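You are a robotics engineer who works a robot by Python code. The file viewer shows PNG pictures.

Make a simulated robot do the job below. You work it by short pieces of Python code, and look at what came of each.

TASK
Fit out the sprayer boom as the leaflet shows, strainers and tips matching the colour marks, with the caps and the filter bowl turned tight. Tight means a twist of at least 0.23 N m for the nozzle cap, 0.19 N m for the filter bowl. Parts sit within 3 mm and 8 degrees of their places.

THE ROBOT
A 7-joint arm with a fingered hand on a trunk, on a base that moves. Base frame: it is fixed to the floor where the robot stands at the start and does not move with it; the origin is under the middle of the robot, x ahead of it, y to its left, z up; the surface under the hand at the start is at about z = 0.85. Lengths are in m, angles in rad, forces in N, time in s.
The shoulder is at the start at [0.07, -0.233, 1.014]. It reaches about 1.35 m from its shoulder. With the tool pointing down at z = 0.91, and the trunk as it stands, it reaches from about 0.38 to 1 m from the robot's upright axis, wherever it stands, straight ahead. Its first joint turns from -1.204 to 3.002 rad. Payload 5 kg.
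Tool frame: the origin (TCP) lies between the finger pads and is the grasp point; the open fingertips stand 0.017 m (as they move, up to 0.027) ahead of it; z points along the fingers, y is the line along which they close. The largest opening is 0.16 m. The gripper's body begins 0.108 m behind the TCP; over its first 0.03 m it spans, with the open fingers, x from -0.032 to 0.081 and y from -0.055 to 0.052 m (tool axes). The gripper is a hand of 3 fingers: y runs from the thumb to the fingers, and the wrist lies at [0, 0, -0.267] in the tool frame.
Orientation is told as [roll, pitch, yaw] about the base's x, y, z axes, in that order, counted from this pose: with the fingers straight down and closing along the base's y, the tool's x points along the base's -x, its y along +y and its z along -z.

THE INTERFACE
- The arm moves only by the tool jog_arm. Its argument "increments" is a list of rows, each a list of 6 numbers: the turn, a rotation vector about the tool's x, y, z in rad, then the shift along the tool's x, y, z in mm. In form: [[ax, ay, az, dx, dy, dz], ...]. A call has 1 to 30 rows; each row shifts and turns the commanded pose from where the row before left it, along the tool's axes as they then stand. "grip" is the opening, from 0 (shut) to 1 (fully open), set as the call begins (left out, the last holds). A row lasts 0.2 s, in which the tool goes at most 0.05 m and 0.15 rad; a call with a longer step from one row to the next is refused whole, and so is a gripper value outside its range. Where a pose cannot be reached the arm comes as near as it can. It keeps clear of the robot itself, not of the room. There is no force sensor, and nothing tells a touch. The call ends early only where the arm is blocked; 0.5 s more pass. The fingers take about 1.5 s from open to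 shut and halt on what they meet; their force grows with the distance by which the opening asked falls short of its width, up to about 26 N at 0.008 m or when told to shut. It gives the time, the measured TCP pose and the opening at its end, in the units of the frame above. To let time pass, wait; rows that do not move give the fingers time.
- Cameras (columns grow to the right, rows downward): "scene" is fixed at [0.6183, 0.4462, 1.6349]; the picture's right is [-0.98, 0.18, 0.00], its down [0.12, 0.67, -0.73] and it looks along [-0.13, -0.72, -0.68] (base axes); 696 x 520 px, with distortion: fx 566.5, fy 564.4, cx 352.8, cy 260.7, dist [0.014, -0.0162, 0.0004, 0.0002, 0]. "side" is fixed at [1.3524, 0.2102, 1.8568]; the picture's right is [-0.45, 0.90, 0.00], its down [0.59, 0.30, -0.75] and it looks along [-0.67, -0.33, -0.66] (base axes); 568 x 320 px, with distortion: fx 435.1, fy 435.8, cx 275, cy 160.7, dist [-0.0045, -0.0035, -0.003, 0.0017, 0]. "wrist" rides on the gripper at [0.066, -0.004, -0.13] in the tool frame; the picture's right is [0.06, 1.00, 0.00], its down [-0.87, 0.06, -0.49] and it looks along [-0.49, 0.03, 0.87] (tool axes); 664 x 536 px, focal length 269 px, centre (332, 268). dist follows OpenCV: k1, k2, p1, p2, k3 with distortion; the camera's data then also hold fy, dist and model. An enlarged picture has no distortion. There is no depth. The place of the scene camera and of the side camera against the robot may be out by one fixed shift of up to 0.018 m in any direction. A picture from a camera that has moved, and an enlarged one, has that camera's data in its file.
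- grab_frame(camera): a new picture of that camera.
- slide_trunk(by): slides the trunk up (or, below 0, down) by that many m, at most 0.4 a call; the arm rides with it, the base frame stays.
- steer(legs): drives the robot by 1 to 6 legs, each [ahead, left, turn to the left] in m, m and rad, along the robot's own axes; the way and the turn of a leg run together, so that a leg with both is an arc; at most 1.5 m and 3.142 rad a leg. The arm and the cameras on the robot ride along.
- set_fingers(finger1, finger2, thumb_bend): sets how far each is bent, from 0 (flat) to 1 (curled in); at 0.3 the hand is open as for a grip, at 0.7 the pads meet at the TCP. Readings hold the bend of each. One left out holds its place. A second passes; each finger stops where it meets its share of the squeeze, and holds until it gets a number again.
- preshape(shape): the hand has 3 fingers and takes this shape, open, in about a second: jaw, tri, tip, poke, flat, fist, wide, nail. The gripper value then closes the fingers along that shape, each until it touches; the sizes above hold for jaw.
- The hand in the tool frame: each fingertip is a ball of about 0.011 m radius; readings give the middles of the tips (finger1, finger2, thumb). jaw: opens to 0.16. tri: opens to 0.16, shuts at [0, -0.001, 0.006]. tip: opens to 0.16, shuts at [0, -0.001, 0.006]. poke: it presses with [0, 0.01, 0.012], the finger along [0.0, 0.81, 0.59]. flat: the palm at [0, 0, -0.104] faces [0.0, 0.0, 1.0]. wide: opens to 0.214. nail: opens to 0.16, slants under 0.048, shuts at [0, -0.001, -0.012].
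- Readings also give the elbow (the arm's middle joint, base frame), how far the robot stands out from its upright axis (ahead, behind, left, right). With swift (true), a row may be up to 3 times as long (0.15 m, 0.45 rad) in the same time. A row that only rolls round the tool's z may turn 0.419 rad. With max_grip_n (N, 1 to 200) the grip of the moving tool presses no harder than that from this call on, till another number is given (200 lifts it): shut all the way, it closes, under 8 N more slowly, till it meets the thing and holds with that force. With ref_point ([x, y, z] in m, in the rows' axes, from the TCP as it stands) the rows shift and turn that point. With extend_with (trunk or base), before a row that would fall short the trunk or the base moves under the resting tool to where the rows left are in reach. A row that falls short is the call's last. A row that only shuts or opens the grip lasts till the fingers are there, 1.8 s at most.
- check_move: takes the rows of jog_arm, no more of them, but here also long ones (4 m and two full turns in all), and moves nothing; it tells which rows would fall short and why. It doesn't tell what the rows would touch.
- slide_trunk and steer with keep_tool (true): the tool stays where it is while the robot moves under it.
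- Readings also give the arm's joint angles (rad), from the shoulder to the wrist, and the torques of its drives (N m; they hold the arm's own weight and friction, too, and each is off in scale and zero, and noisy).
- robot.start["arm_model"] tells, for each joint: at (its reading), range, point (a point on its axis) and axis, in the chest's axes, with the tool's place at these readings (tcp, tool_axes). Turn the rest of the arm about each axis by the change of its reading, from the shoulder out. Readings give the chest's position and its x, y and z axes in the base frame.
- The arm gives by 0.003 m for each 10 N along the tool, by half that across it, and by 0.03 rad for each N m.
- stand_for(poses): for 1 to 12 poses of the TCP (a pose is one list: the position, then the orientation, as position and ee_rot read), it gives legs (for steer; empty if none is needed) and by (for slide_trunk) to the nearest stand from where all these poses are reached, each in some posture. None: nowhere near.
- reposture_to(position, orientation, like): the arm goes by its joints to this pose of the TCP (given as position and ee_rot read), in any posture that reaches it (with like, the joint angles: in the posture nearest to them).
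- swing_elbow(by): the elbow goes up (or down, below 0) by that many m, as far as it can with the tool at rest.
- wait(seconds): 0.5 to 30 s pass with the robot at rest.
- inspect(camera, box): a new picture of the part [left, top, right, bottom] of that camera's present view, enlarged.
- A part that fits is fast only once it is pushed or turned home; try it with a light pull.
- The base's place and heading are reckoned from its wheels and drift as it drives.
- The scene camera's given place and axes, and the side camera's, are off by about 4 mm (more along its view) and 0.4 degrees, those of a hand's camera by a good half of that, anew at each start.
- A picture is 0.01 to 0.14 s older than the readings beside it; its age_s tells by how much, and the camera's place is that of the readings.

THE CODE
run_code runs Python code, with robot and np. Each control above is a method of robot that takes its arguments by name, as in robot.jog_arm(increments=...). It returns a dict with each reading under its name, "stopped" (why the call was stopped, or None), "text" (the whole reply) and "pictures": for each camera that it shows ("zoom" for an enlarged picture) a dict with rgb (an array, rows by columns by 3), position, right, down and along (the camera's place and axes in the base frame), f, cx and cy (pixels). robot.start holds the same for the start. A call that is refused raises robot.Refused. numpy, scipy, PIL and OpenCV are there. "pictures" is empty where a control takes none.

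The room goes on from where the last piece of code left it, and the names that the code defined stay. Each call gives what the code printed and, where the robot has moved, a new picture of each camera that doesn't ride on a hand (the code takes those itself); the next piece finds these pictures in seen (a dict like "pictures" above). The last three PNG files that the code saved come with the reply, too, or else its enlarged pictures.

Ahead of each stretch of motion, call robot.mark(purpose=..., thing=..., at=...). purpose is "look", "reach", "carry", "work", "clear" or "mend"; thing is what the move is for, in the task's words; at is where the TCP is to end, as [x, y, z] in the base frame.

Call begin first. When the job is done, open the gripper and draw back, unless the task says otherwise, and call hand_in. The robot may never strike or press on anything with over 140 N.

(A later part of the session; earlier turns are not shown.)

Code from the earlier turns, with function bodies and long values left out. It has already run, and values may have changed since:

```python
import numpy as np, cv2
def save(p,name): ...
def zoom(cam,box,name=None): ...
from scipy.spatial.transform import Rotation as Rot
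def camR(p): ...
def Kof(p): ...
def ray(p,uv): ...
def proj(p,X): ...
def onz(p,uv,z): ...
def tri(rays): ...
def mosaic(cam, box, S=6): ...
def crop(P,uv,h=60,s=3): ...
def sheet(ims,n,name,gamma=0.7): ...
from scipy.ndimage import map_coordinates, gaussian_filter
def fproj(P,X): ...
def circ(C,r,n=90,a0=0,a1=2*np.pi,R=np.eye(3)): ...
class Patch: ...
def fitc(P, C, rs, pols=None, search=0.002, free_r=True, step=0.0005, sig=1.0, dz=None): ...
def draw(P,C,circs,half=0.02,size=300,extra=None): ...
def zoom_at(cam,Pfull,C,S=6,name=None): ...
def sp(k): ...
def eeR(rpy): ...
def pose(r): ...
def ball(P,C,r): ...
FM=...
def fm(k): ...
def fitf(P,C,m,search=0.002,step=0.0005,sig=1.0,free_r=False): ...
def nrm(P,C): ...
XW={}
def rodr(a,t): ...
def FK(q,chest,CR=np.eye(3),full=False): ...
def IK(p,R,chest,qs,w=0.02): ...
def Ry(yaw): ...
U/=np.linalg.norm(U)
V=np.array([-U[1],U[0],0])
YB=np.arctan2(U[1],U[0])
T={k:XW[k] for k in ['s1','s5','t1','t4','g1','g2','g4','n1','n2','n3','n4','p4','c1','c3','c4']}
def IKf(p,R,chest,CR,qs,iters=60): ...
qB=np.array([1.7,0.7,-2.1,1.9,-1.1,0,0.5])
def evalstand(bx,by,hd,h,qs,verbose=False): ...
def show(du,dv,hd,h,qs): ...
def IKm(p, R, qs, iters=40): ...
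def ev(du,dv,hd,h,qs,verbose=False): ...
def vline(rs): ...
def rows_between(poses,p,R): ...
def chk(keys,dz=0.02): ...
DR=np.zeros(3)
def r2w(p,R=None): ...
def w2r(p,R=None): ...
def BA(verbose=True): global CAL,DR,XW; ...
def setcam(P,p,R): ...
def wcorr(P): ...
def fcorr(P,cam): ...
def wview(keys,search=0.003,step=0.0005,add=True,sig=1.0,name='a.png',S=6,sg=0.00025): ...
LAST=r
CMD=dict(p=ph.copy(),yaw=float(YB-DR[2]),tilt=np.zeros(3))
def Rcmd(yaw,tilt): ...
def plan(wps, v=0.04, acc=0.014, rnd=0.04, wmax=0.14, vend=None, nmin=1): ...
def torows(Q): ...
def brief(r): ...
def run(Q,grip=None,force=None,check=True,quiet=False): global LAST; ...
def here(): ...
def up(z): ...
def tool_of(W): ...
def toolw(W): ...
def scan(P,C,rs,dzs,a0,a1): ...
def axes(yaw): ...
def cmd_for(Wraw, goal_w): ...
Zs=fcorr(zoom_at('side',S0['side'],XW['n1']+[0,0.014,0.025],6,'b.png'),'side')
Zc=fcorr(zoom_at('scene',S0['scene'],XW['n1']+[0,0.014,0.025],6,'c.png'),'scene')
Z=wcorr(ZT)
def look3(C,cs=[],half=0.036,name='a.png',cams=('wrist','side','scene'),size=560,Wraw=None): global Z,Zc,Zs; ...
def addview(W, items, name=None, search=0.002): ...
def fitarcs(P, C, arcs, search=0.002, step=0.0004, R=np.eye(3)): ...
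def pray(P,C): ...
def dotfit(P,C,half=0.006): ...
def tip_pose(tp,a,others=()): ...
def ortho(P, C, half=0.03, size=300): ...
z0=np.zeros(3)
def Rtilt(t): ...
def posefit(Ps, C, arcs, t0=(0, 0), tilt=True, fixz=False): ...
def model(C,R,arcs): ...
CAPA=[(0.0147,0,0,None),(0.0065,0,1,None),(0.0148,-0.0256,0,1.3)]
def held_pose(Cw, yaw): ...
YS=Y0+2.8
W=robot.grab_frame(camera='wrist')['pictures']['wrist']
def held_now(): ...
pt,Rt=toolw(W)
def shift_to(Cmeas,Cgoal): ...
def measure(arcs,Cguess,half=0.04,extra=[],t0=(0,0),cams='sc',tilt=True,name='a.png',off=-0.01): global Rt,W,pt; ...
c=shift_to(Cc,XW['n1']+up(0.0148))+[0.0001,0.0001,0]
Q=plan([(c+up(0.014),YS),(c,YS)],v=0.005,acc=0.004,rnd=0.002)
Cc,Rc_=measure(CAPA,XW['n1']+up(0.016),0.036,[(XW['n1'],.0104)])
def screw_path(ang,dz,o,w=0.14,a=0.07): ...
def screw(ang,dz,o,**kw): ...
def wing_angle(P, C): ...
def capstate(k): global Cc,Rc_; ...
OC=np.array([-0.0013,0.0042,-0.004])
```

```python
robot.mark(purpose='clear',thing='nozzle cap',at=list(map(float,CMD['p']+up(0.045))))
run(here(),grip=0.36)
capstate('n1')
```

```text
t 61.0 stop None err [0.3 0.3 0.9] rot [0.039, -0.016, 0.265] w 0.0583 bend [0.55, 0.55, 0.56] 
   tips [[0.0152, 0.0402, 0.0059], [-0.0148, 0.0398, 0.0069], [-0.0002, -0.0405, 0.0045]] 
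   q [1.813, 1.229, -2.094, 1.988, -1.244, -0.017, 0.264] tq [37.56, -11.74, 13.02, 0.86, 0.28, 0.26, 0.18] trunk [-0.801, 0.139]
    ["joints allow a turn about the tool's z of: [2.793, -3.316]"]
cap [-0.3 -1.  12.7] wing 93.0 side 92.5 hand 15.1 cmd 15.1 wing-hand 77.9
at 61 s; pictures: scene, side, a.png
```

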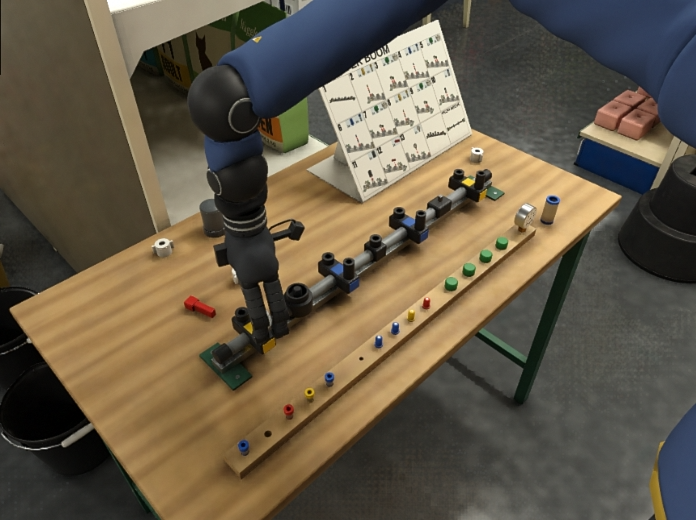

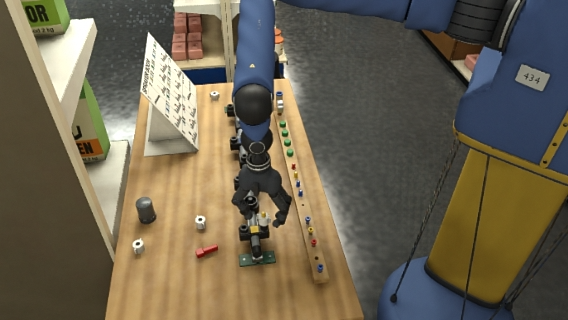

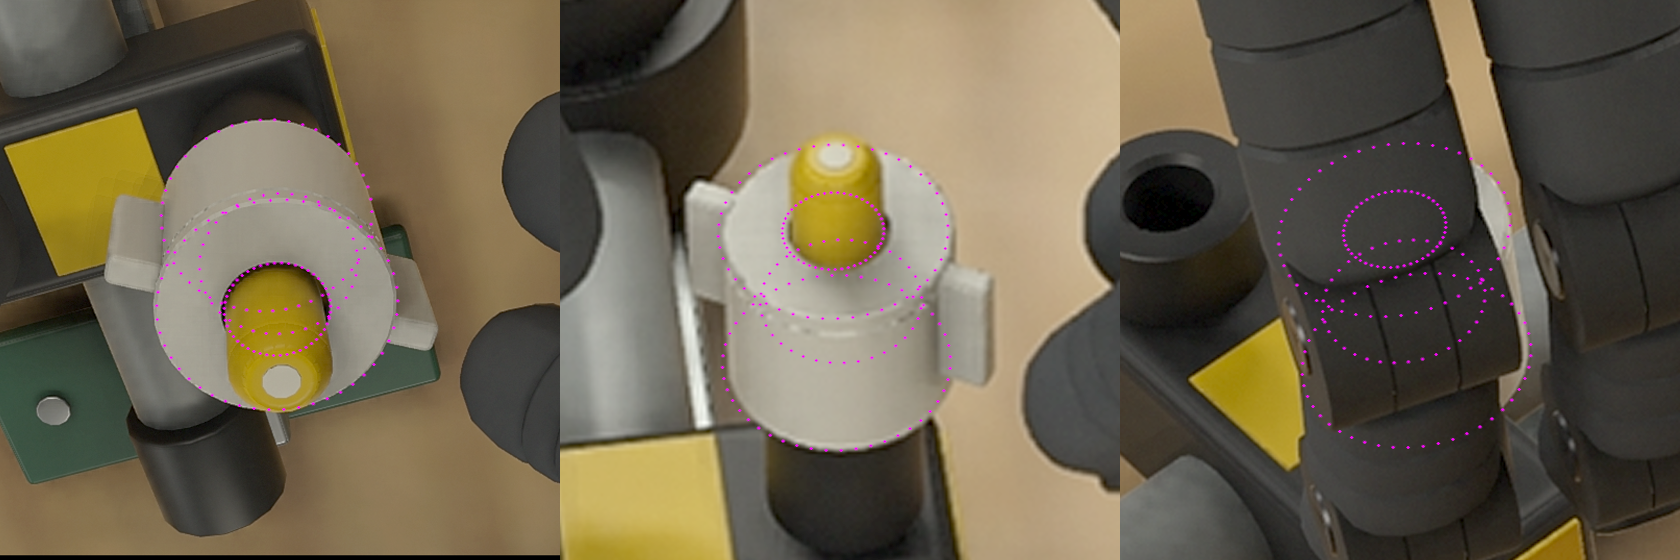

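```python
Y0=float(YB-DR[2])
PLUGOFF=np.array([-0.0005,0.0032,0])
def goto_hover(k,off,yw,zg,grip,thing,hover=0.028,zsafe=1.0,pre=None,v=0.042):
    global W,pt,Rt,G
    yr=yw-DR[2]; G=XW[k]-Ry(yw)@off; G[2]=zg; c=w2r(G)
    robot.mark(purpose='reach',thing=thing,at=list(map(float,c)))
    p0=CMD['p']; y0=CMD['yaw']
    w=[(np.r_[p0[:2],zsafe+0.015],y0+0.06*(yr-y0),z0)]+(pre or [])+[(np.r_[c[:2],max(c[2]+hover+0.04,zsafe-0.02)],yr-0.03*(yr-y0),z0),(c+up(hover),yr,z0)]
    Q=plan(w,v=v,acc=0.012,vend=0.008,rnd=[0.02]+[0.06]*len(pre or [])+[0.04]); print('rows',len(Q))
    run(Q,grip=grip)
    W=robot.grab_frame(camera='wrist')['pictures']['wrist']; pt,Rt=toolw(W)
    look3(XW[k]-up(0.005),[(XW[k]+up(m[1]),m[0]) for m in fm(k)],0.04)
    C=fitf(Z,XW[k],fm(k),0.003)[0] if k[0]!='t' else onz(Z,dotfit(Z,XW[k]),XW[k][2])
    print('seen-model',np.round((C-XW[k])*1000,2),'in tool',np.round(Rt.T@(C-pt)*1000,2),'tool-goal',np.round((pt-G)*1000,2)); return C
C=goto_hover('g1',PLUGOFF,YB,0.8887,0.25,'green plug')
```

```text
rows 16
Traceback (most recent call last):
  File "code55", line 16, in <module>
    C=goto_hover('g1',PLUGOFF,YB,0.8887,0.25,'green plug')
  File "code55", line 11, in goto_hover
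    run(Q,grip=grip)
    ~~~^^^^^^^^^^^^^
  File "code26", line 37, in run
    if 'every row' not in c['text']: raise RuntimeError(c['text'])
                                     ^^^^^^^^^^^^^^^^^^^^^^^^^^^^^
RuntimeError: would fall short: row 8, 9, 10, 11, 12 (row 8: joint 5 at its end (1 is at the shoulder); short by 0.036 m and 0.035 rad; another posture of the arm reaches the last pose; with extend_with the robot looks for a place from which the rows are in reach)
fingertips at the last pose, as now bent (base frame): [[0.271, -0.255, 0.911], [0.296, -0.238, 0.91], [0.329, -0.313, 0.912]]
at 61 s; pictures: scene, side
```

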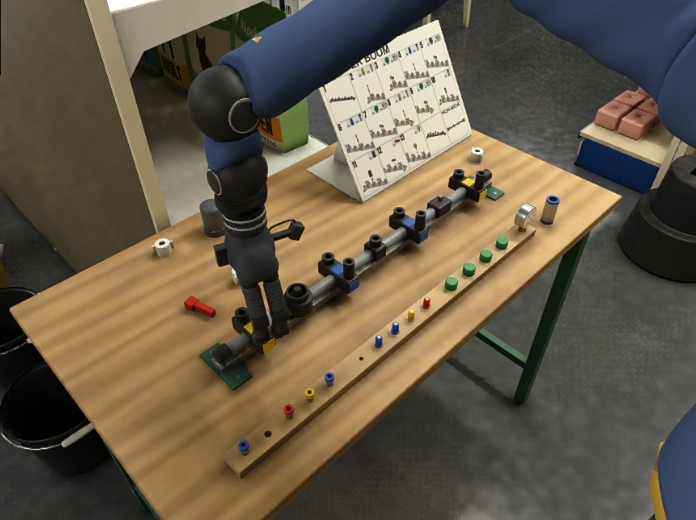

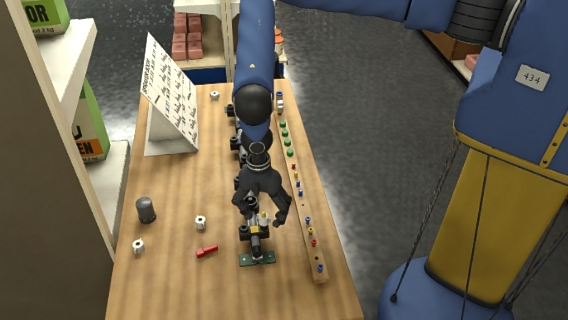

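```python
def uvz(u,v,z): return w2r(U*u+V*v+up(z))
def test(wps,**kw):
    Q=plan(wps,**kw); Q=Q[np.unique(np.linspace(0,len(Q)-1,min(30,len(Q))).astype(int))]
    t=robot.check_move(increments=torows(Q))['text'].split('\n')[0]; return t[:110]
for v in (-0.40,-0.53,-0.6):
    for z in (1.03,0.99,0.96,0.93,0.90):
        print(v,z,test([(uvz(0.43,v,z),Y0,z0),(uvz(-0.16,v,z),Y0,z0)],v=0.04))
print({k:(round(XW[k]@U,3),round(XW[k]@V,3)) for k in XW})
```

```text
-0.4 1.03 would fall short: row 8, 9, 10, 11, 12, 13, 14, 15, 16, 17, 18, 19, 20, 21 (row 8: joint 3, 5 at its end (1 is
-0.4 0.99 every row is in reach
-0.4 0.96 every row is in reach
-0.4 0.93 every row is in reach
-0.4 0.9 every row is in reach
-0.53 1.03 would fall short: row 8, 9, 10, 11, 12, 13, 14, 15, 16, 17, 18, 19, 20 (row 8: joint 3, 5 at its end (1 is at 
-0.53 0.99 every row is in reach
-0.53 0.96 every row is in reach
-0.53 0.93 every row is in reach
-0.53 0.9 every row is in reach
-0.6 1.03 would fall short: row 9, 10, 11, 12, 13, 14, 15, 16, 17, 18, 19, 20 (row 9: joint 3, 5 at its end (1 is at the
-0.6 0.99 every row is in reach
-0.6 0.96 every row is in reach
-0.6 0.93 every row is in reach
-0.6 0.9 every row is in reach
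{'c1': (np.float64(0.644), np.float64(-0.441)), 'c2': (np.float64(0.357), np.float64(-0.71)), 'c3': (np.float64(0.423), np.float64(-0.885)), 'c4': (np.float64(-0.319), np.float64(-0.643)), 'g1': (np.float64(0.096), np.float64(-0.398)), 'g2': (np.float64(0.041), np.float64(-0.398)), 'g3': (np.float64(-0.013), np.float64(-0.398)), 'g4': (np.float64(-0.069), np.float64(-0.398)), 'gs': (np.float64(0.137), np.float64(-0.558)), 'n1': (np.float64(0.437), np.float64(-0.53)), 'n2': (np.float64(0.237), np.float64(-0.53)), 'n3': (np.float64(0.037), np.float64(-0.53)), 'n4': (np.float64(-0.163), np.float64(-0.53)), 'p1': (np.float64(0.437), np.float64(-0.586)), 'p2': (np.float64(0.237), np.float64(-0.586)), 'p3': (np.float64(0.037), np.float64(-0.586)), 'p4': (np.float64(-0.163), np.float64(-0.586)), 's1': (np.float64(0.578), np.float64(-0.398)), 's2': (np.float64(0.535), np.float64(-0.398)), 's3': (np.float64(0.493), np.float64(-0.398)), 's4': (np.float64(0.451), np.float64(-0.398)), 's5': (np.float64(0.409), np.float64(-0.398)), 't1': (np.float64(0.337), np.float64(-0.398)), 't2': (np.float64(0.295), np.float64(-0.398)), 't3': (np.float64(0.253), np.float64(-0.398)), 't4': (np.float64(0.211), np.float64(-0.398)), 't5': (np.float64(0.169), np.float64(-0.398)), 'u1': (np.float64(0.437), np.float64(-0.53)), 'c0': (np.float64(0.613), np.float64(-0.49)), 'cH': (np.float64(0.438), np.float64(-0.532))}
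at 61 s; pictures: scene, side
```

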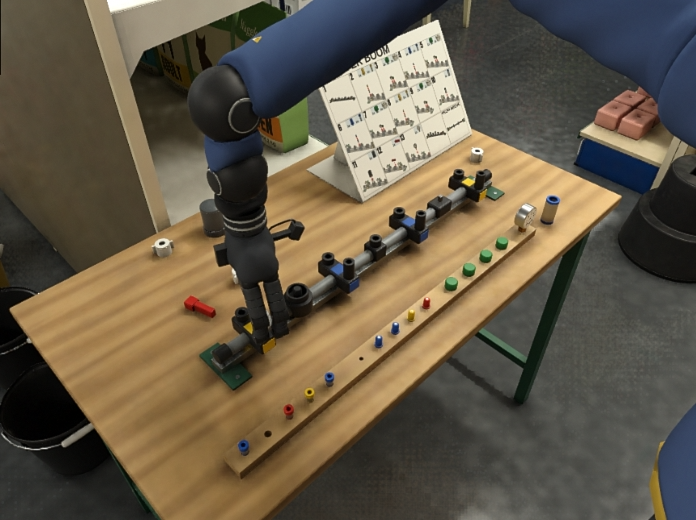

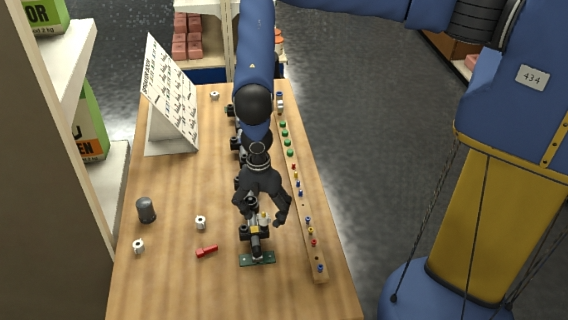

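```python
h=0.09
for k,z in (('c3',0.873),('c4',0.873),('bowl',0.9),('fe',0.9),('gauge',0.91),('g4',0.889),('s1',0.895)):
    p=w2r(T[k]); 
    print(k,test([(np.r_[CMD['p'][:2],1.03-h],Y0,z0),(np.r_[p[:2],1.03-h],Y0,z0),(np.r_[p[:2],z-h],Y0,z0)]))
ch=np.array(LAST['chest position']); CR=np.array(LAST['chest axes']).T
for k in ('c3','c4','bowl'):
    q,e=IKm(CR.T@(w2r(T[k])-ch-up(h)),CR.T@Ry(YB),qB); print(k,q,e)
```

```text
c3 every row is in reach
c4 every row is in reach
bowl every row is in reach
fe every row is in reach
gauge every row is in reach
g4 every row is in reach
s1 every row is in reach
c3 [ 1.4038  0.7807 -2.0858  0.6741 -1.0486  0.3946 -0.7757] 7.41710719707426e-07
c4 [ 1.0517  1.7008 -2.0504  1.0539 -0.6609  0.4885 -1.2299] 9.145584364735876e-06
bowl [ 1.4523  1.0088 -2.0431  0.9042 -1.0639  0.2881 -0.8219] 5.30579456747152e-07
at 61 s; pictures: scene, side
```

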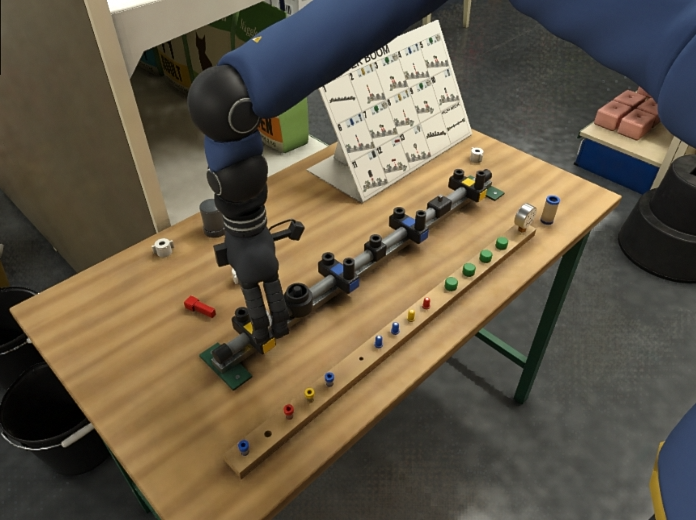

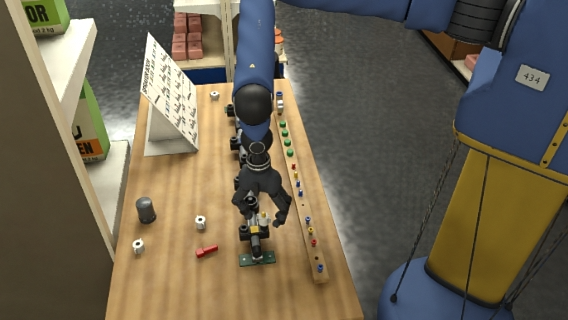

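```python
robot.mark(purpose='clear',thing='nozzle cap',at=list(map(float,CMD['p']+up(0.09))))
r=robot.slide_trunk(by=0.09); LAST=r; CMD['p']=CMD['p']+up(0.09); brief(r)
print(robot.check_move(increments=[[0,0,0,0,0,0]])['text']); Rn=Rcmd(CMD['yaw'],CMD['tilt']); print([CMD['p']+Rn@np.array(t) for t in r['fingertips']])
def goto_hover(k,off,yw,zg,grip,thing,hover=0.028,zsafe=1.0,pre=None,v=0.042,lift=True,zover=None):
    global W,pt,Rt,G
    yr=yw-DR[2]; G=XW[k]-Ry(yw)@off; G[2]=zg; c=w2r(G)
    robot.mark(purpose='reach',thing=thing,at=list(map(float,c)))
    p0=CMD['p']; y0=CMD['yaw']
    w=([(np.r_[p0[:2],zsafe+0.015],y0+0.06*(yr-y0),z0)] if lift else [])+(pre or [])+[(np.r_[c[:2],zover or max(c[2]+hover+0.04,zsafe-0.02)],yr-0.03*(yr-y0),z0),(c+up(hover),yr,z0)]
    Q=plan(w,v=v,acc=0.012,vend=0.008,rnd=([0.02] if lift else [])+[0.06]*len(pre or [])+[0.04]); print('rows',len(Q))
    run(Q,grip=grip)
    W=robot.grab_frame(camera='wrist')['pictures']['wrist']; pt,Rt=toolw(W)
    look3(XW[k]-up(0.005),[(XW[k]+up(m[1]),m[0]) for m in fm(k)],0.04)
    C=fitf(Z,XW[k],fm(k),0.003)[0] if k[0]!='t' else onz(Z,dotfit(Z,XW[k]),XW[k][2])
    print('seen-model',np.round((C-XW[k])*1000,2),'in tool',np.round(Rt.T@(C-pt)*1000,2),'tool-goal',np.round((pt-G)*1000,2)); return C
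C=goto_hover('g1',PLUGOFF,YB,0.8887,0.25,'green plug',lift=False)
```

```text
t 62.6 stop None err [-0.9 -0.8  0.3] rot [0.039, -0.016, 0.265] w 0.0578 bend [0.55, 0.55, 0.56] 
   tips [[0.0152, 0.0402, 0.0059], [-0.0148, 0.0398, 0.0069], [-0.0002, -0.0405, 0.0045]] 
   q [1.824, 1.227, -2.105, 1.99, -1.243, -0.014, 0.265] tq [37.78, -11.19, 13.26, 1.42, 0.11, 0.28, 0.21] trunk [-0.891, 0.049]
every row is in reach
fingertips at the last pose, as now bent (base frame): [[0.635, -0.159, 1.037], [0.664, -0.151, 1.036], [0.67, -0.233, 1.035]]
[array([ 0.6347, -0.1587,  1.0361]), array([ 0.6638, -0.1512,  1.0355]), array([ 0.6707, -0.2326,  1.0348])]
rows 14
t 66.4 stop None err [ 1.  -0.5  0.8] rot [0.001, 0.0, 0.608] w 0.0398 bend [0.6, 0.6, 0.6] 
   tips [[0.0149, 0.0307, 0.0054], [-0.0147, 0.0302, 0.0056], [-0.0008, -0.0322, 0.0054]] 
   q [1.593, 1.883, -2.155, 2.176, -1.096, -0.321, -0.592] tq [-1.08, 1.04, 10.18, 5.73, 0.06, 0.08, 0.2] trunk [-0.891, 0.049]
    ["joints allow a turn about the tool's z of: [3.665, -2.269]"]
seen-model [2.37 0.77 0.  ] in tool [-1.39  4.3  29.57] tool-goal [ 2.24 -0.68 27.38]
at 66 s; pictures: scene, side, a.png
```

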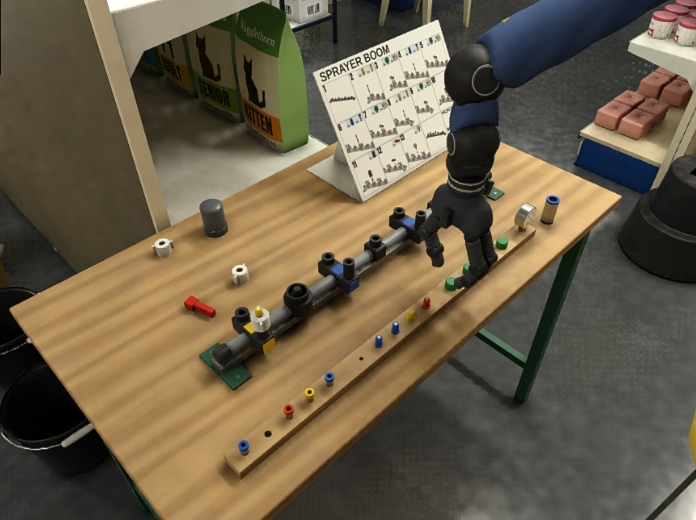

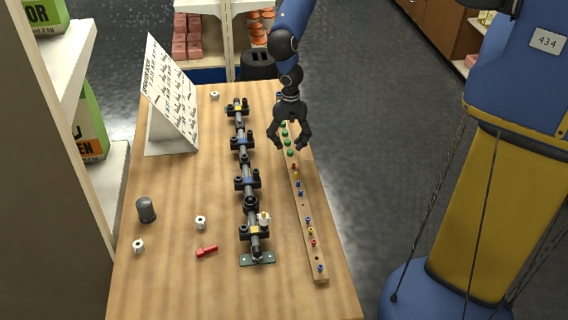

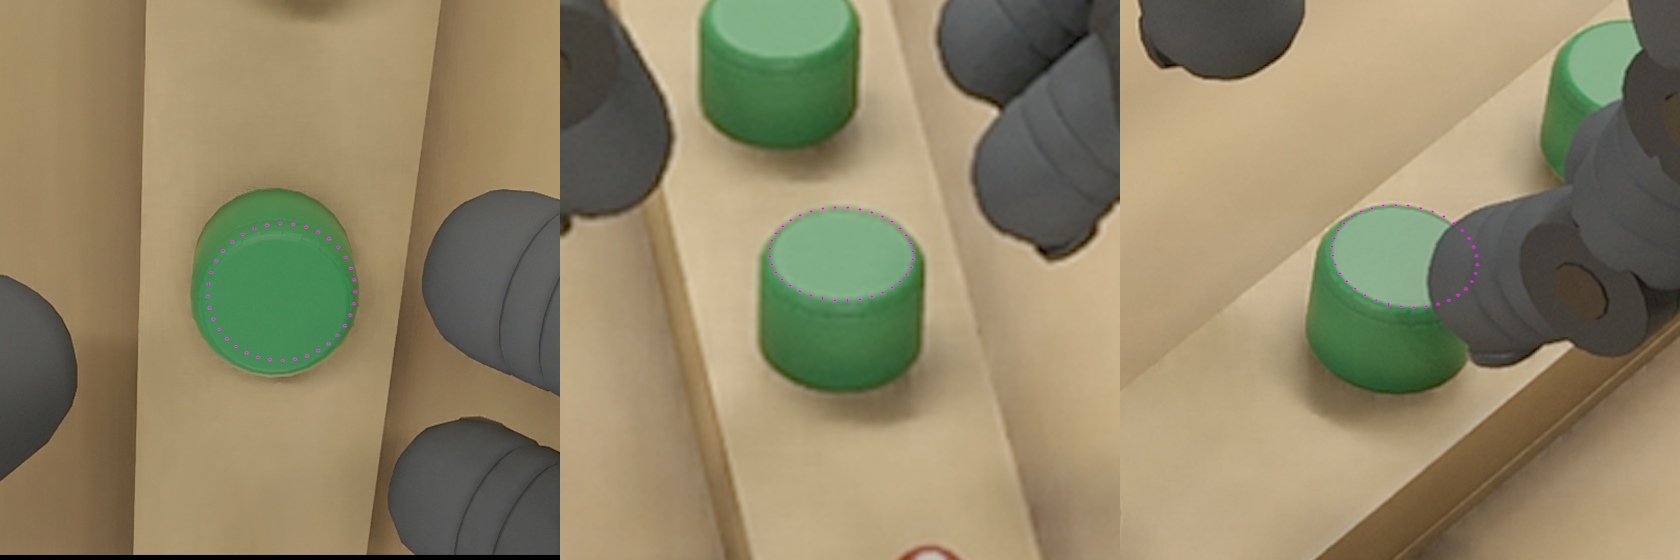

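```python
PLUGW=[(0.0119,-0.0160,0,-1.5,1.5),(0.0117,-0.0015,0,np.pi-1.5,np.pi+1.5)]
C=fitarcs(Z,XW['g1'],PLUGW,0.003); print(np.round((C-XW['g1'])*1000,2),Rt.T@(C-pt))
def descend(C,off,zg,dz_bias=0.0006,v=0.013):
    # bring the seen point C to the wanted place 'off' in the tool, at height zg
    d=(C-pt)-Ry(CMD['yaw'])@off; c=CMD['p']+[d[0],d[1],0]; c[2]=zg+dz_bias; print('corr',np.round(d[:2]*1000,2))
    mid=c.copy(); mid[2]=CMD['p'][2]*0.55+c[2]*0.45
    run(plan([(mid,CMD['yaw']),(c,CMD['yaw'])],v=v,acc=0.008,rnd=0.005))
descend(C,PLUGOFF,0.8887)
run(here(),grip=0,force=10)
PLUGA=[(0.01025,0,0,None),(0.0119,-0.016,0,1.4)]
Cc,Rc_=measure(PLUGA,XW['g1'],0.03,cams='wsc'); print(Cc-XW['g1'],Rc_[:,2],'tool',Rt.T@(Cc-pt))
```

```text
[1.87 0.4  0.  ] [-0.0008  0.0043  0.0296]
corr [-0.37  1.08]
t 68.1 stop None err [0.1 1.  0.9] rot [0.001, 0.0, 0.608] w 0.0398 bend [0.6, 0.6, 0.6] 
   tips [[0.0149, 0.0307, 0.0054], [-0.0147, 0.0302, 0.0056], [-0.0008, -0.0322, 0.0054]] 
   q [1.538, 1.84, -2.201, 2.145, -0.988, -0.339, -0.607] tq [1.65, 5.11, 9.4, 5.4, 0.08, -0.05, 0.17] trunk [-0.891, 0.049]
    ["joints allow a turn about the tool's z of: [3.665, -2.269]"]
t 69.6 stop None err [-1.4 -0.2 -0.6] rot [0.001, 0.0, 0.608] w 0.0142 bend [0.67, 0.67, 0.66] 
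   tips [[0.0145, 0.0171, 0.0052], [-0.0151, 0.0171, 0.0058], [0.0009, -0.0191, 0.0056]] 
   q [1.536, 1.841, -2.201, 2.145, -0.986, -0.339, -0.611] tq [-0.47, 4.29, 8.37, 5.85, -0.06, 0.32, 0.18] trunk [-0.891, 0.049]
    ["joints allow a turn about the tool's z of: [3.665, -2.269]"]
[-0.0007  0.0007  0.0008] [-0.0072 -0.0079  0.9999] tool [-0.0006  0.0017  0.0015]
at 70 s; pictures: scene, side, a.png
```

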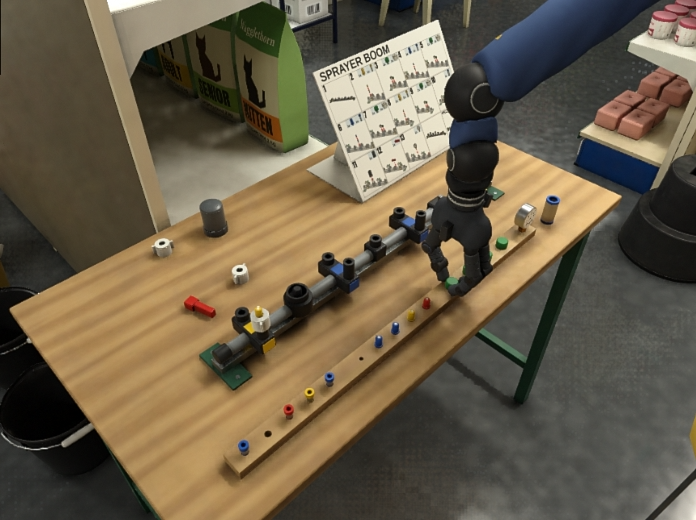

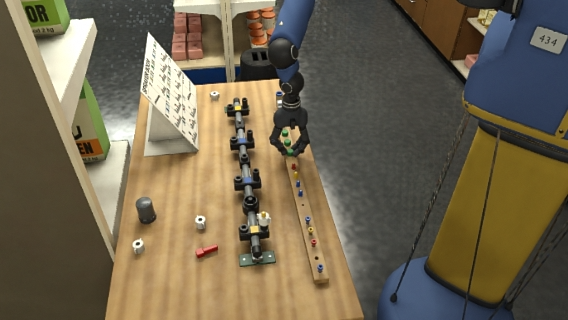

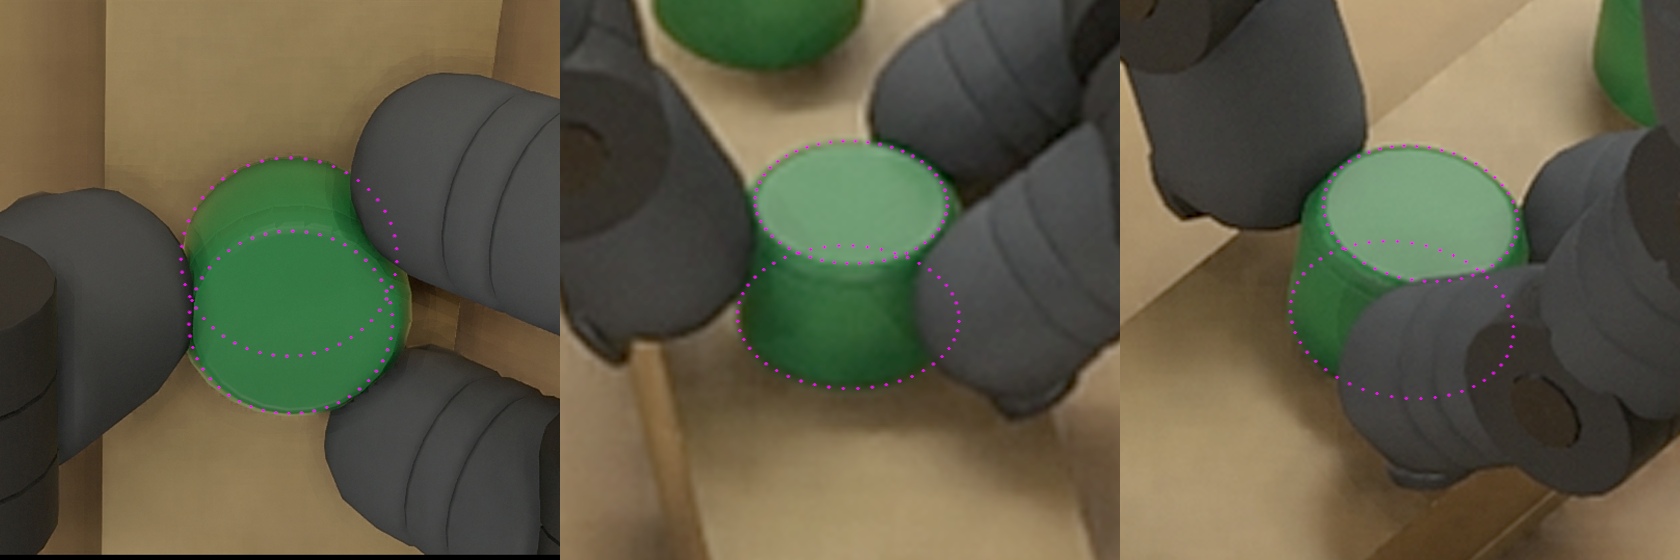

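```python
def inhand(Cw_seen): return Rt.T@(Cw_seen-pt)
HELD=dict(o=np.array([-0.0006,0.0025,0.0015]),a=np.array([0,0,-1.]))
def carry(goalC,yaw,thing,zsafe=1.02,final=0.02,pre=None,v=0.04,lift=None):
    global W,pt,Rt
    hp=held_pose(goalC,yaw); p0=CMD['p']; y0=CMD['yaw']
    robot.mark(purpose='carry',thing=thing,at=list(map(float,hp[0]-up(final))))
    w=[(np.r_[p0[:2],lift or zsafe],y0+0.05*(yaw-y0),CMD['tilt'])]+(pre or [])+[(np.r_[hp[0][:2],max(zsafe,hp[0][2]+0.012)],yaw-0.02*(yaw-y0),hp[2]),hp]
    Q=plan(w,v=v,acc=0.010,vend=0.008,rnd=[0.06]+[0.06]*len(pre or [])+[0.03]); print('rows',len(Q))
    run(Q)
YP=Y0+np.pi/2
carry(XW['p1']+up(0.040),YP,'green plug',zsafe=1.025)
Cc,Rc_=measure(PLUGA,XW['p1']+up(0.040),0.04,[(XW['p1'],.012)],cams='wsc',off=-0.02); print(Cc-XW['p1'],Rc_[:,2],'pred',held_now()[0]-XW['p1'])
```

```text
rows 19
t 73.9 stop None err [0.8 0.2 0.6] rot [0.0, 0.001, 2.172] w 0.0131 bend [0.67, 0.67, 0.67] 
   tips [[0.0145, 0.0171, 0.0052], [-0.0151, 0.0171, 0.0058], [0.0002, -0.0181, 0.0046]] 
   q [1.447, 1.182, -1.812, 1.791, -1.234, -0.129, -1.782] tq [40.35, 10.11, 13.41, 2.68, 0.26, -0.17, 0.2] trunk [-0.891, 0.049]
    ["joints allow a turn about the tool's z of: [4.712, -1.222]"]
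[-0.     -0.0009  0.0392] [-0.0361 -0.0304  0.9989] pred [ 0.0001 -0.0005  0.0391]
at 74 s; pictures: scene, side, a.png
```

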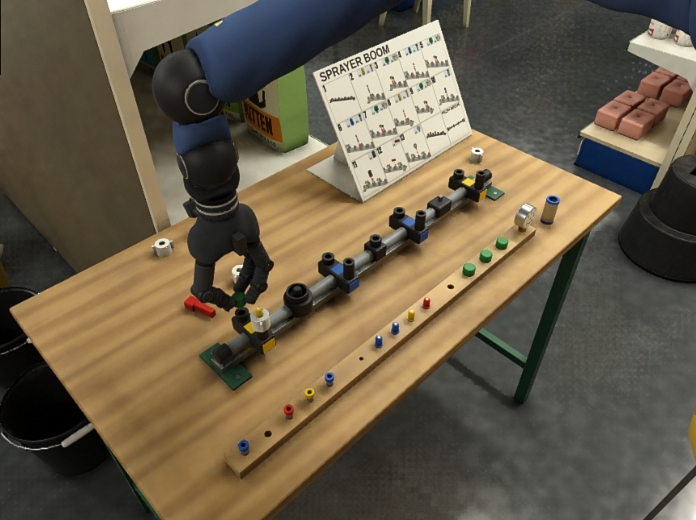

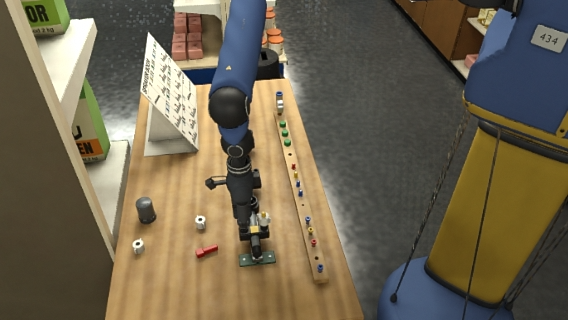

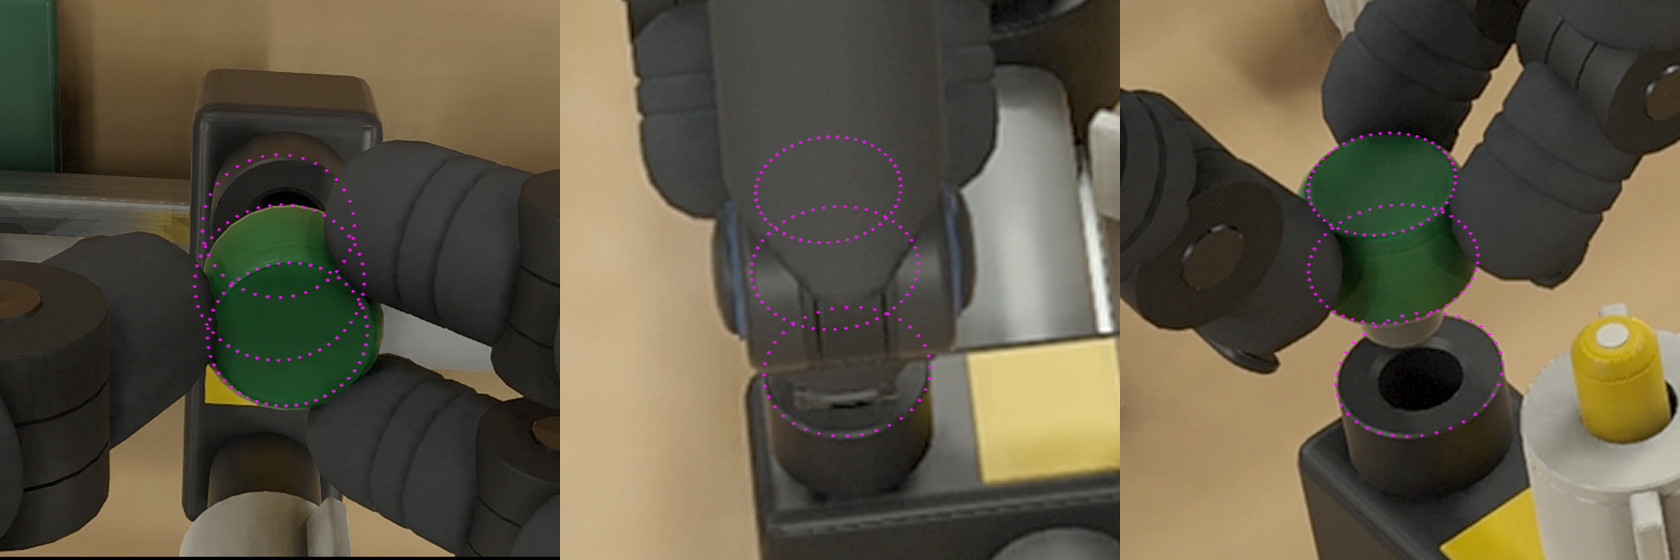

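```python
print([tuple(map(float,a)) for a in scan(Zc,Cc+[0.001,0.001,0],np.arange(.003,.007,.0002),np.arange(-.032,-0.018,.0002),-1.4,1.4)])
Cp=fitf(Z,XW['p1'],FM['p'],0.002)[0]; Cp2=fitarcs(Z,XW['p1'],[(0.0119,0,0,-1.3,1.3),(0.006,-0.0012,1,-1.0,1.0),(0.0072,0,0,-1,1)]); print(Cp-XW['p1'],Cp2-XW['p1'])
Cw=fitarcs(Z,Cc,PLUGW,0.002); print('wrist outline',Cw-Cp2,Rt.T@(Cw-pt))
sheet([draw(P,Cc-up(0.022),[],0.026,700) for P in (Z,Zc)]+[draw(P,Cc-up(0.022),[(Cw-up(0.016),.012),(Cw-up(0.026),.0055),(Cw,.0102),(Cp2 if P is Z else XW['p1'],.012)],0.026,700) for P in (Z,Zc)],2,'a.png',0.5)
```

```text
[(5.2, -27.6, 1.09), (5.8, -26.8, 1.08), (3.0, -30.4, 1.05), (6.8, -20.8, 0.7), (6.8, -23.4, 0.69)]
[-0.001  -0.0004  0.    ] [-0.0011 -0.0005  0.    ]
wrist outline [ 0.0008 -0.0006  0.0392] [-0.0003  0.0032  0.0014]
at 74 s; pictures: a.png
```

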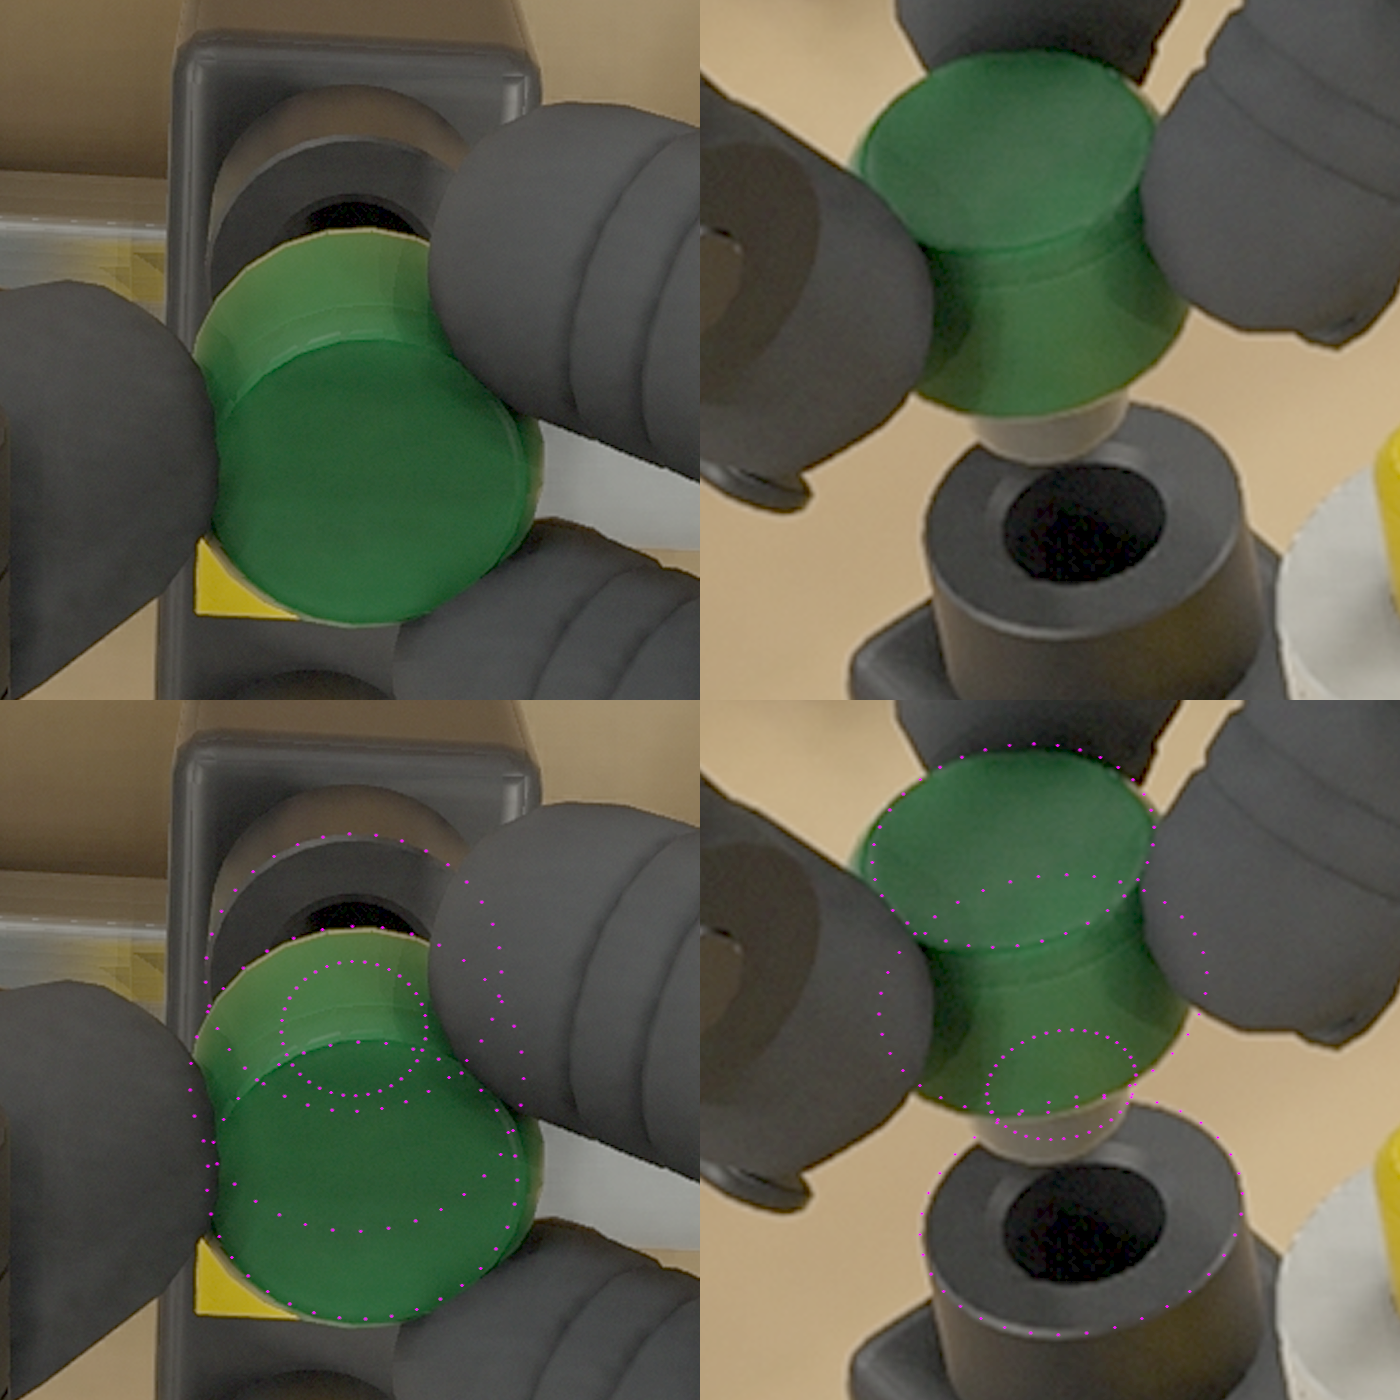

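```python
c=CMD['p']+[-0.0008,0.0005,0]
Q=plan([(c-up(0.007),YP),(c-up(0.0232+0.0015),YP)],v=0.006,acc=0.004,rnd=0.003); print(len(Q))
run(Q)
Cc,Rc_=measure(PLUGA,XW['p1']+up(0.017),0.03,[(XW['p1'],.012)],cams='wc',off=-0.01); print(Cc-XW['p1'],Rc_[:,2],'pred',held_now()[0]-XW['p1'])
Cc,Rc_=posefit([Zc],XW['p1']+up(0.017),PLUGA,tilt=False); print(Cc-XW['p1'])
```

```text
6
t 75.4 stop None err [0.3 1.  4.8] rot [-0.001, 0.001, 2.181] w 0.0135 bend [0.67, 0.67, 0.67] 
   tips [[0.0145, 0.0171, 0.0052], [-0.0151, 0.0171, 0.0058], [-0.0003, -0.017, 0.0048]] 
   q [1.417, 1.171, -1.815, 1.77, -1.203, -0.14, -1.803] tq [34.15, 9.92, 9.53, 1.09, 0.41, -0.05, 0.08] trunk [-0.897, 0.043]
    ["joints allow a turn about the tool's z of: [4.887, -1.222]"]
[-0.0007  0.0001  0.0172] [-0.0753 -0.1349  0.988 ] pred [0.0014 0.0018 0.0189]
[-0.0066  0.0551  0.0776]
at 75 s; pictures: scene, side, a.png
```

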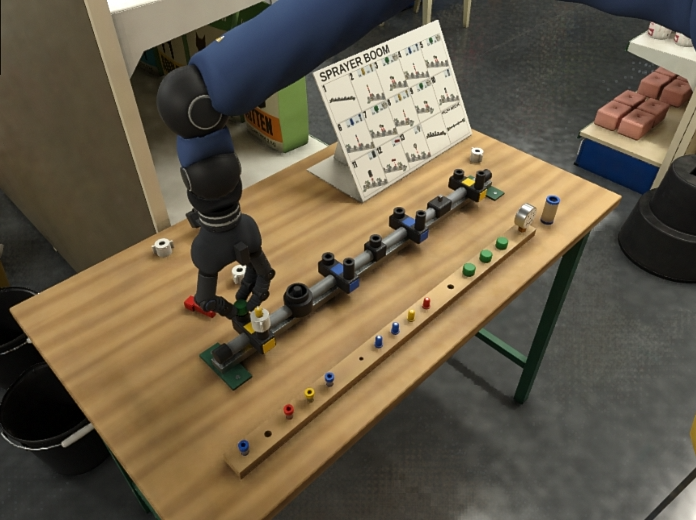

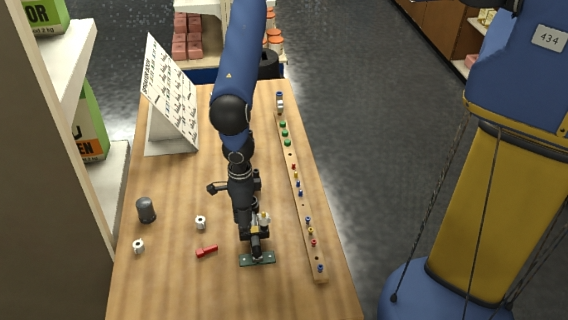

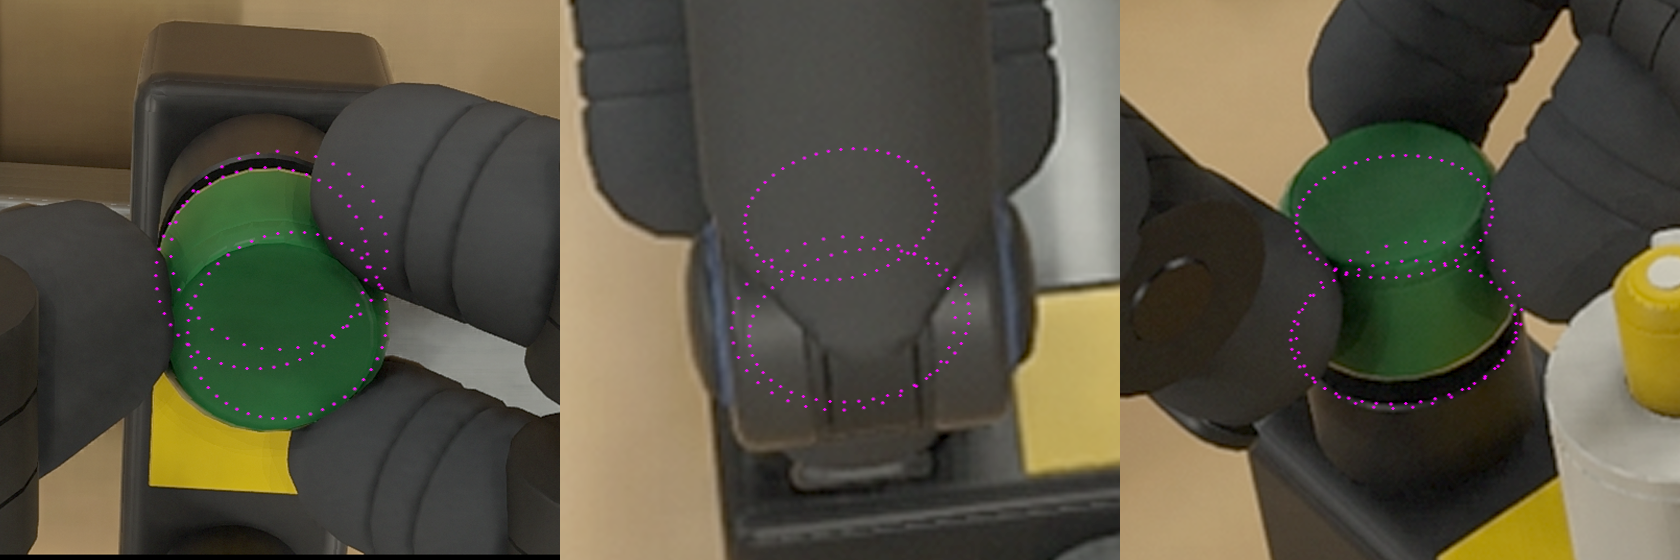

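```python
robot.mark(purpose='work',thing='green plug',at=list(map(float,CMD['p'])))
q=here(); Q=np.array([q,q,q,q]); Q[:,2]-=[0.0,0.0015,0.0035,0.005]
run(Q,grip=0,force=20)
def plug_h(k):
    # height of the plug's head over its socket, from the scene camera, taking it to be on the socket's axis
    pa=Patch(Zc,XW[k],0.04); v=Zc['position']-XW[k]; az=np.arctan2(v[1],v[0]); hs=np.arange(-0.002,0.008,0.0002)
    s=[pa.score(XW[k]+up(0.016+h),0.01025,0)+pa.score(XW[k]+up(0.0145+h),0.0118,0,az+np.pi-1.2,az+np.pi+1.2)+0.7*pa.score(XW[k]+up(h),0.0119,0,az-1.3,az+1.3) for h in hs]
    return round(hs[int(np.argmax(s))]*1000,1)
def plug_look(k):
    global W,pt,Rt
    W=robot.grab_frame(camera='wrist')['pictures']['wrist']; pt,Rt=toolw(W)
    look3(XW[k]+up(0.006),[(XW[k],.012),(XW[k]+up(.016),.01025)],0.028); print('gap mm',plug_h(k))
plug_look('p1')
```

```text
t 76.4 stop None err [0.4 0.3 5.1] rot [0.001, 0.0, 2.181] w 0.0137 bend [0.67, 0.67, 0.67] 
   tips [[0.0138, 0.0154, 0.0059], [-0.0151, 0.0171, 0.0058], [0.0001, -0.0177, 0.0033]] 
   q [1.412, 1.168, -1.817, 1.763, -1.197, -0.14, -1.806] tq [33.95, 11.52, 10.47, 0.67, 0.77, -0.98, 0.16] trunk [-0.897, 0.043]
    ["joints allow a turn about the tool's z of: [4.887, -1.222]"]
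gap mm 0.6
at 76 s; pictures: scene, side, a.png
```

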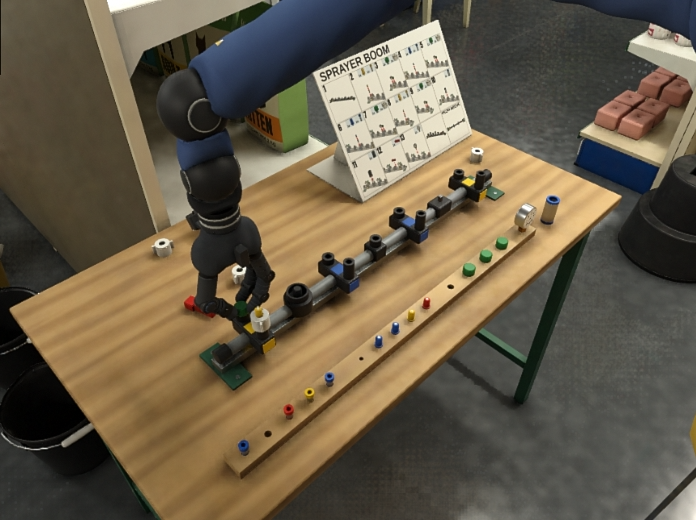

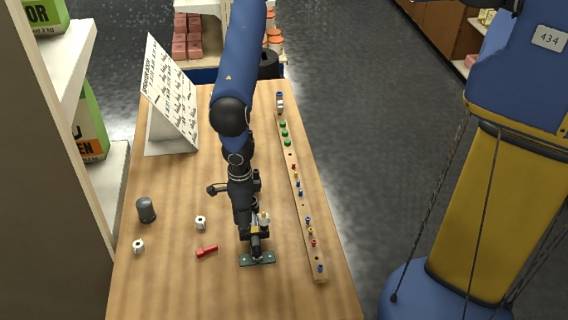

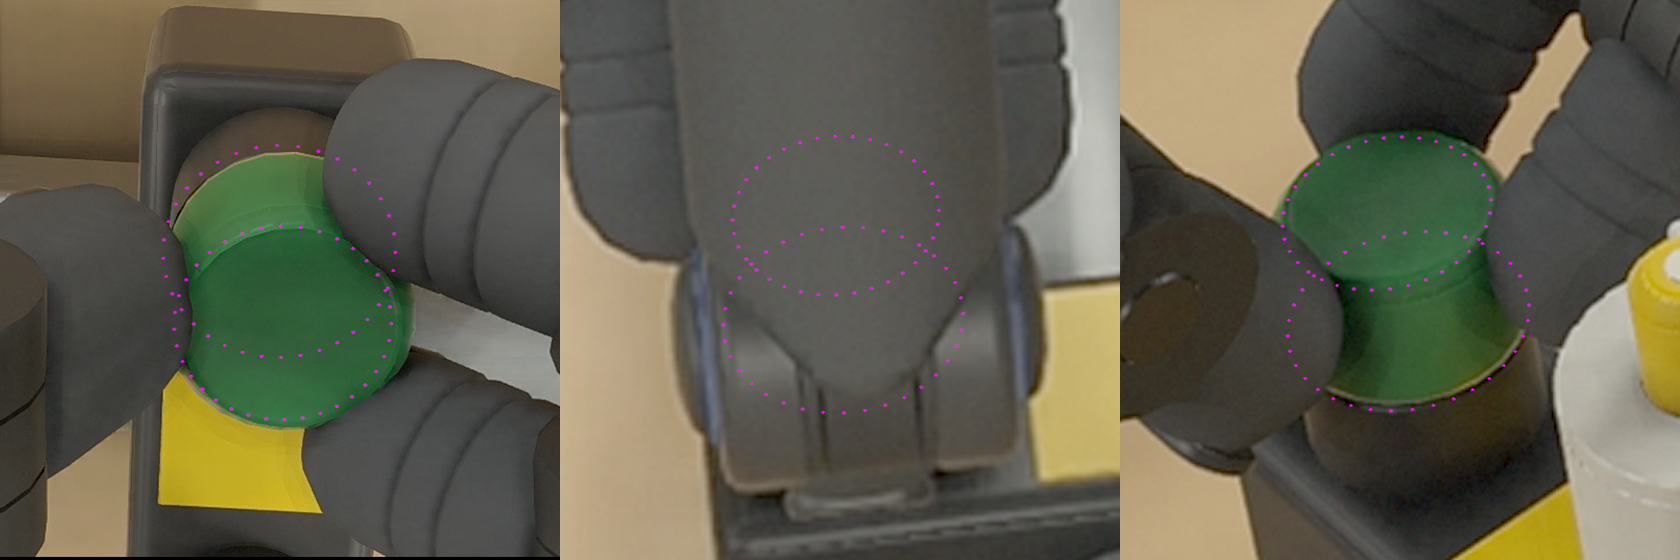

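```python
q=here(); Q=np.array([q,q]); Q[:,2]-=[0.0015,0.003]
run(Q); plug_look('p1'); import shutil; shutil.copy('a.png','b.png')
q=here(); Q=np.array([q,q,q]); Q[:,2]+=[0.004,0.0075,0.0092]
run(Q); plug_look('p1')
```

```text
t 77.0 stop None err [1.1 0.6 7.2] rot [-0.001, 0.001, 2.181] w 0.0138 bend [0.68, 0.67, 0.67] 
   tips [[0.0151, 0.0159, 0.0048], [-0.0151, 0.0171, 0.0058], [0.0001, -0.0177, 0.0033]] 
   q [1.408, 1.166, -1.817, 1.763, -1.196, -0.141, -1.806] tq [29.71, 10.1, 7.17, 0.22, -0.05, -0.3, 0.23] trunk [-0.897, 0.043]
    ["joints allow a turn about the tool's z of: [4.887, -1.222]"]
gap mm 0.0
t 77.7 stop None err [ 0.8 -0.3 -0. ] rot [0.001, 0.0, 2.181] w 0.0132 bend [0.68, 0.67, 0.67] 
   tips [[0.015, 0.0169, 0.0067], [-0.0154, 0.0171, 0.0057], [0.0001, -0.0177, 0.0033]] 
   q [1.412, 1.169, -1.813, 1.77, -1.201, -0.141, -1.803] tq [41.8, 11.13, 14.54, 1.64, -0.21, -0.47, 0.15] trunk [-0.897, 0.043]
    ["joints allow a turn about the tool's z of: [4.887, -1.222]"]
gap mm 0.0
at 78 s; pictures: scene, side, b.png, a.png
```

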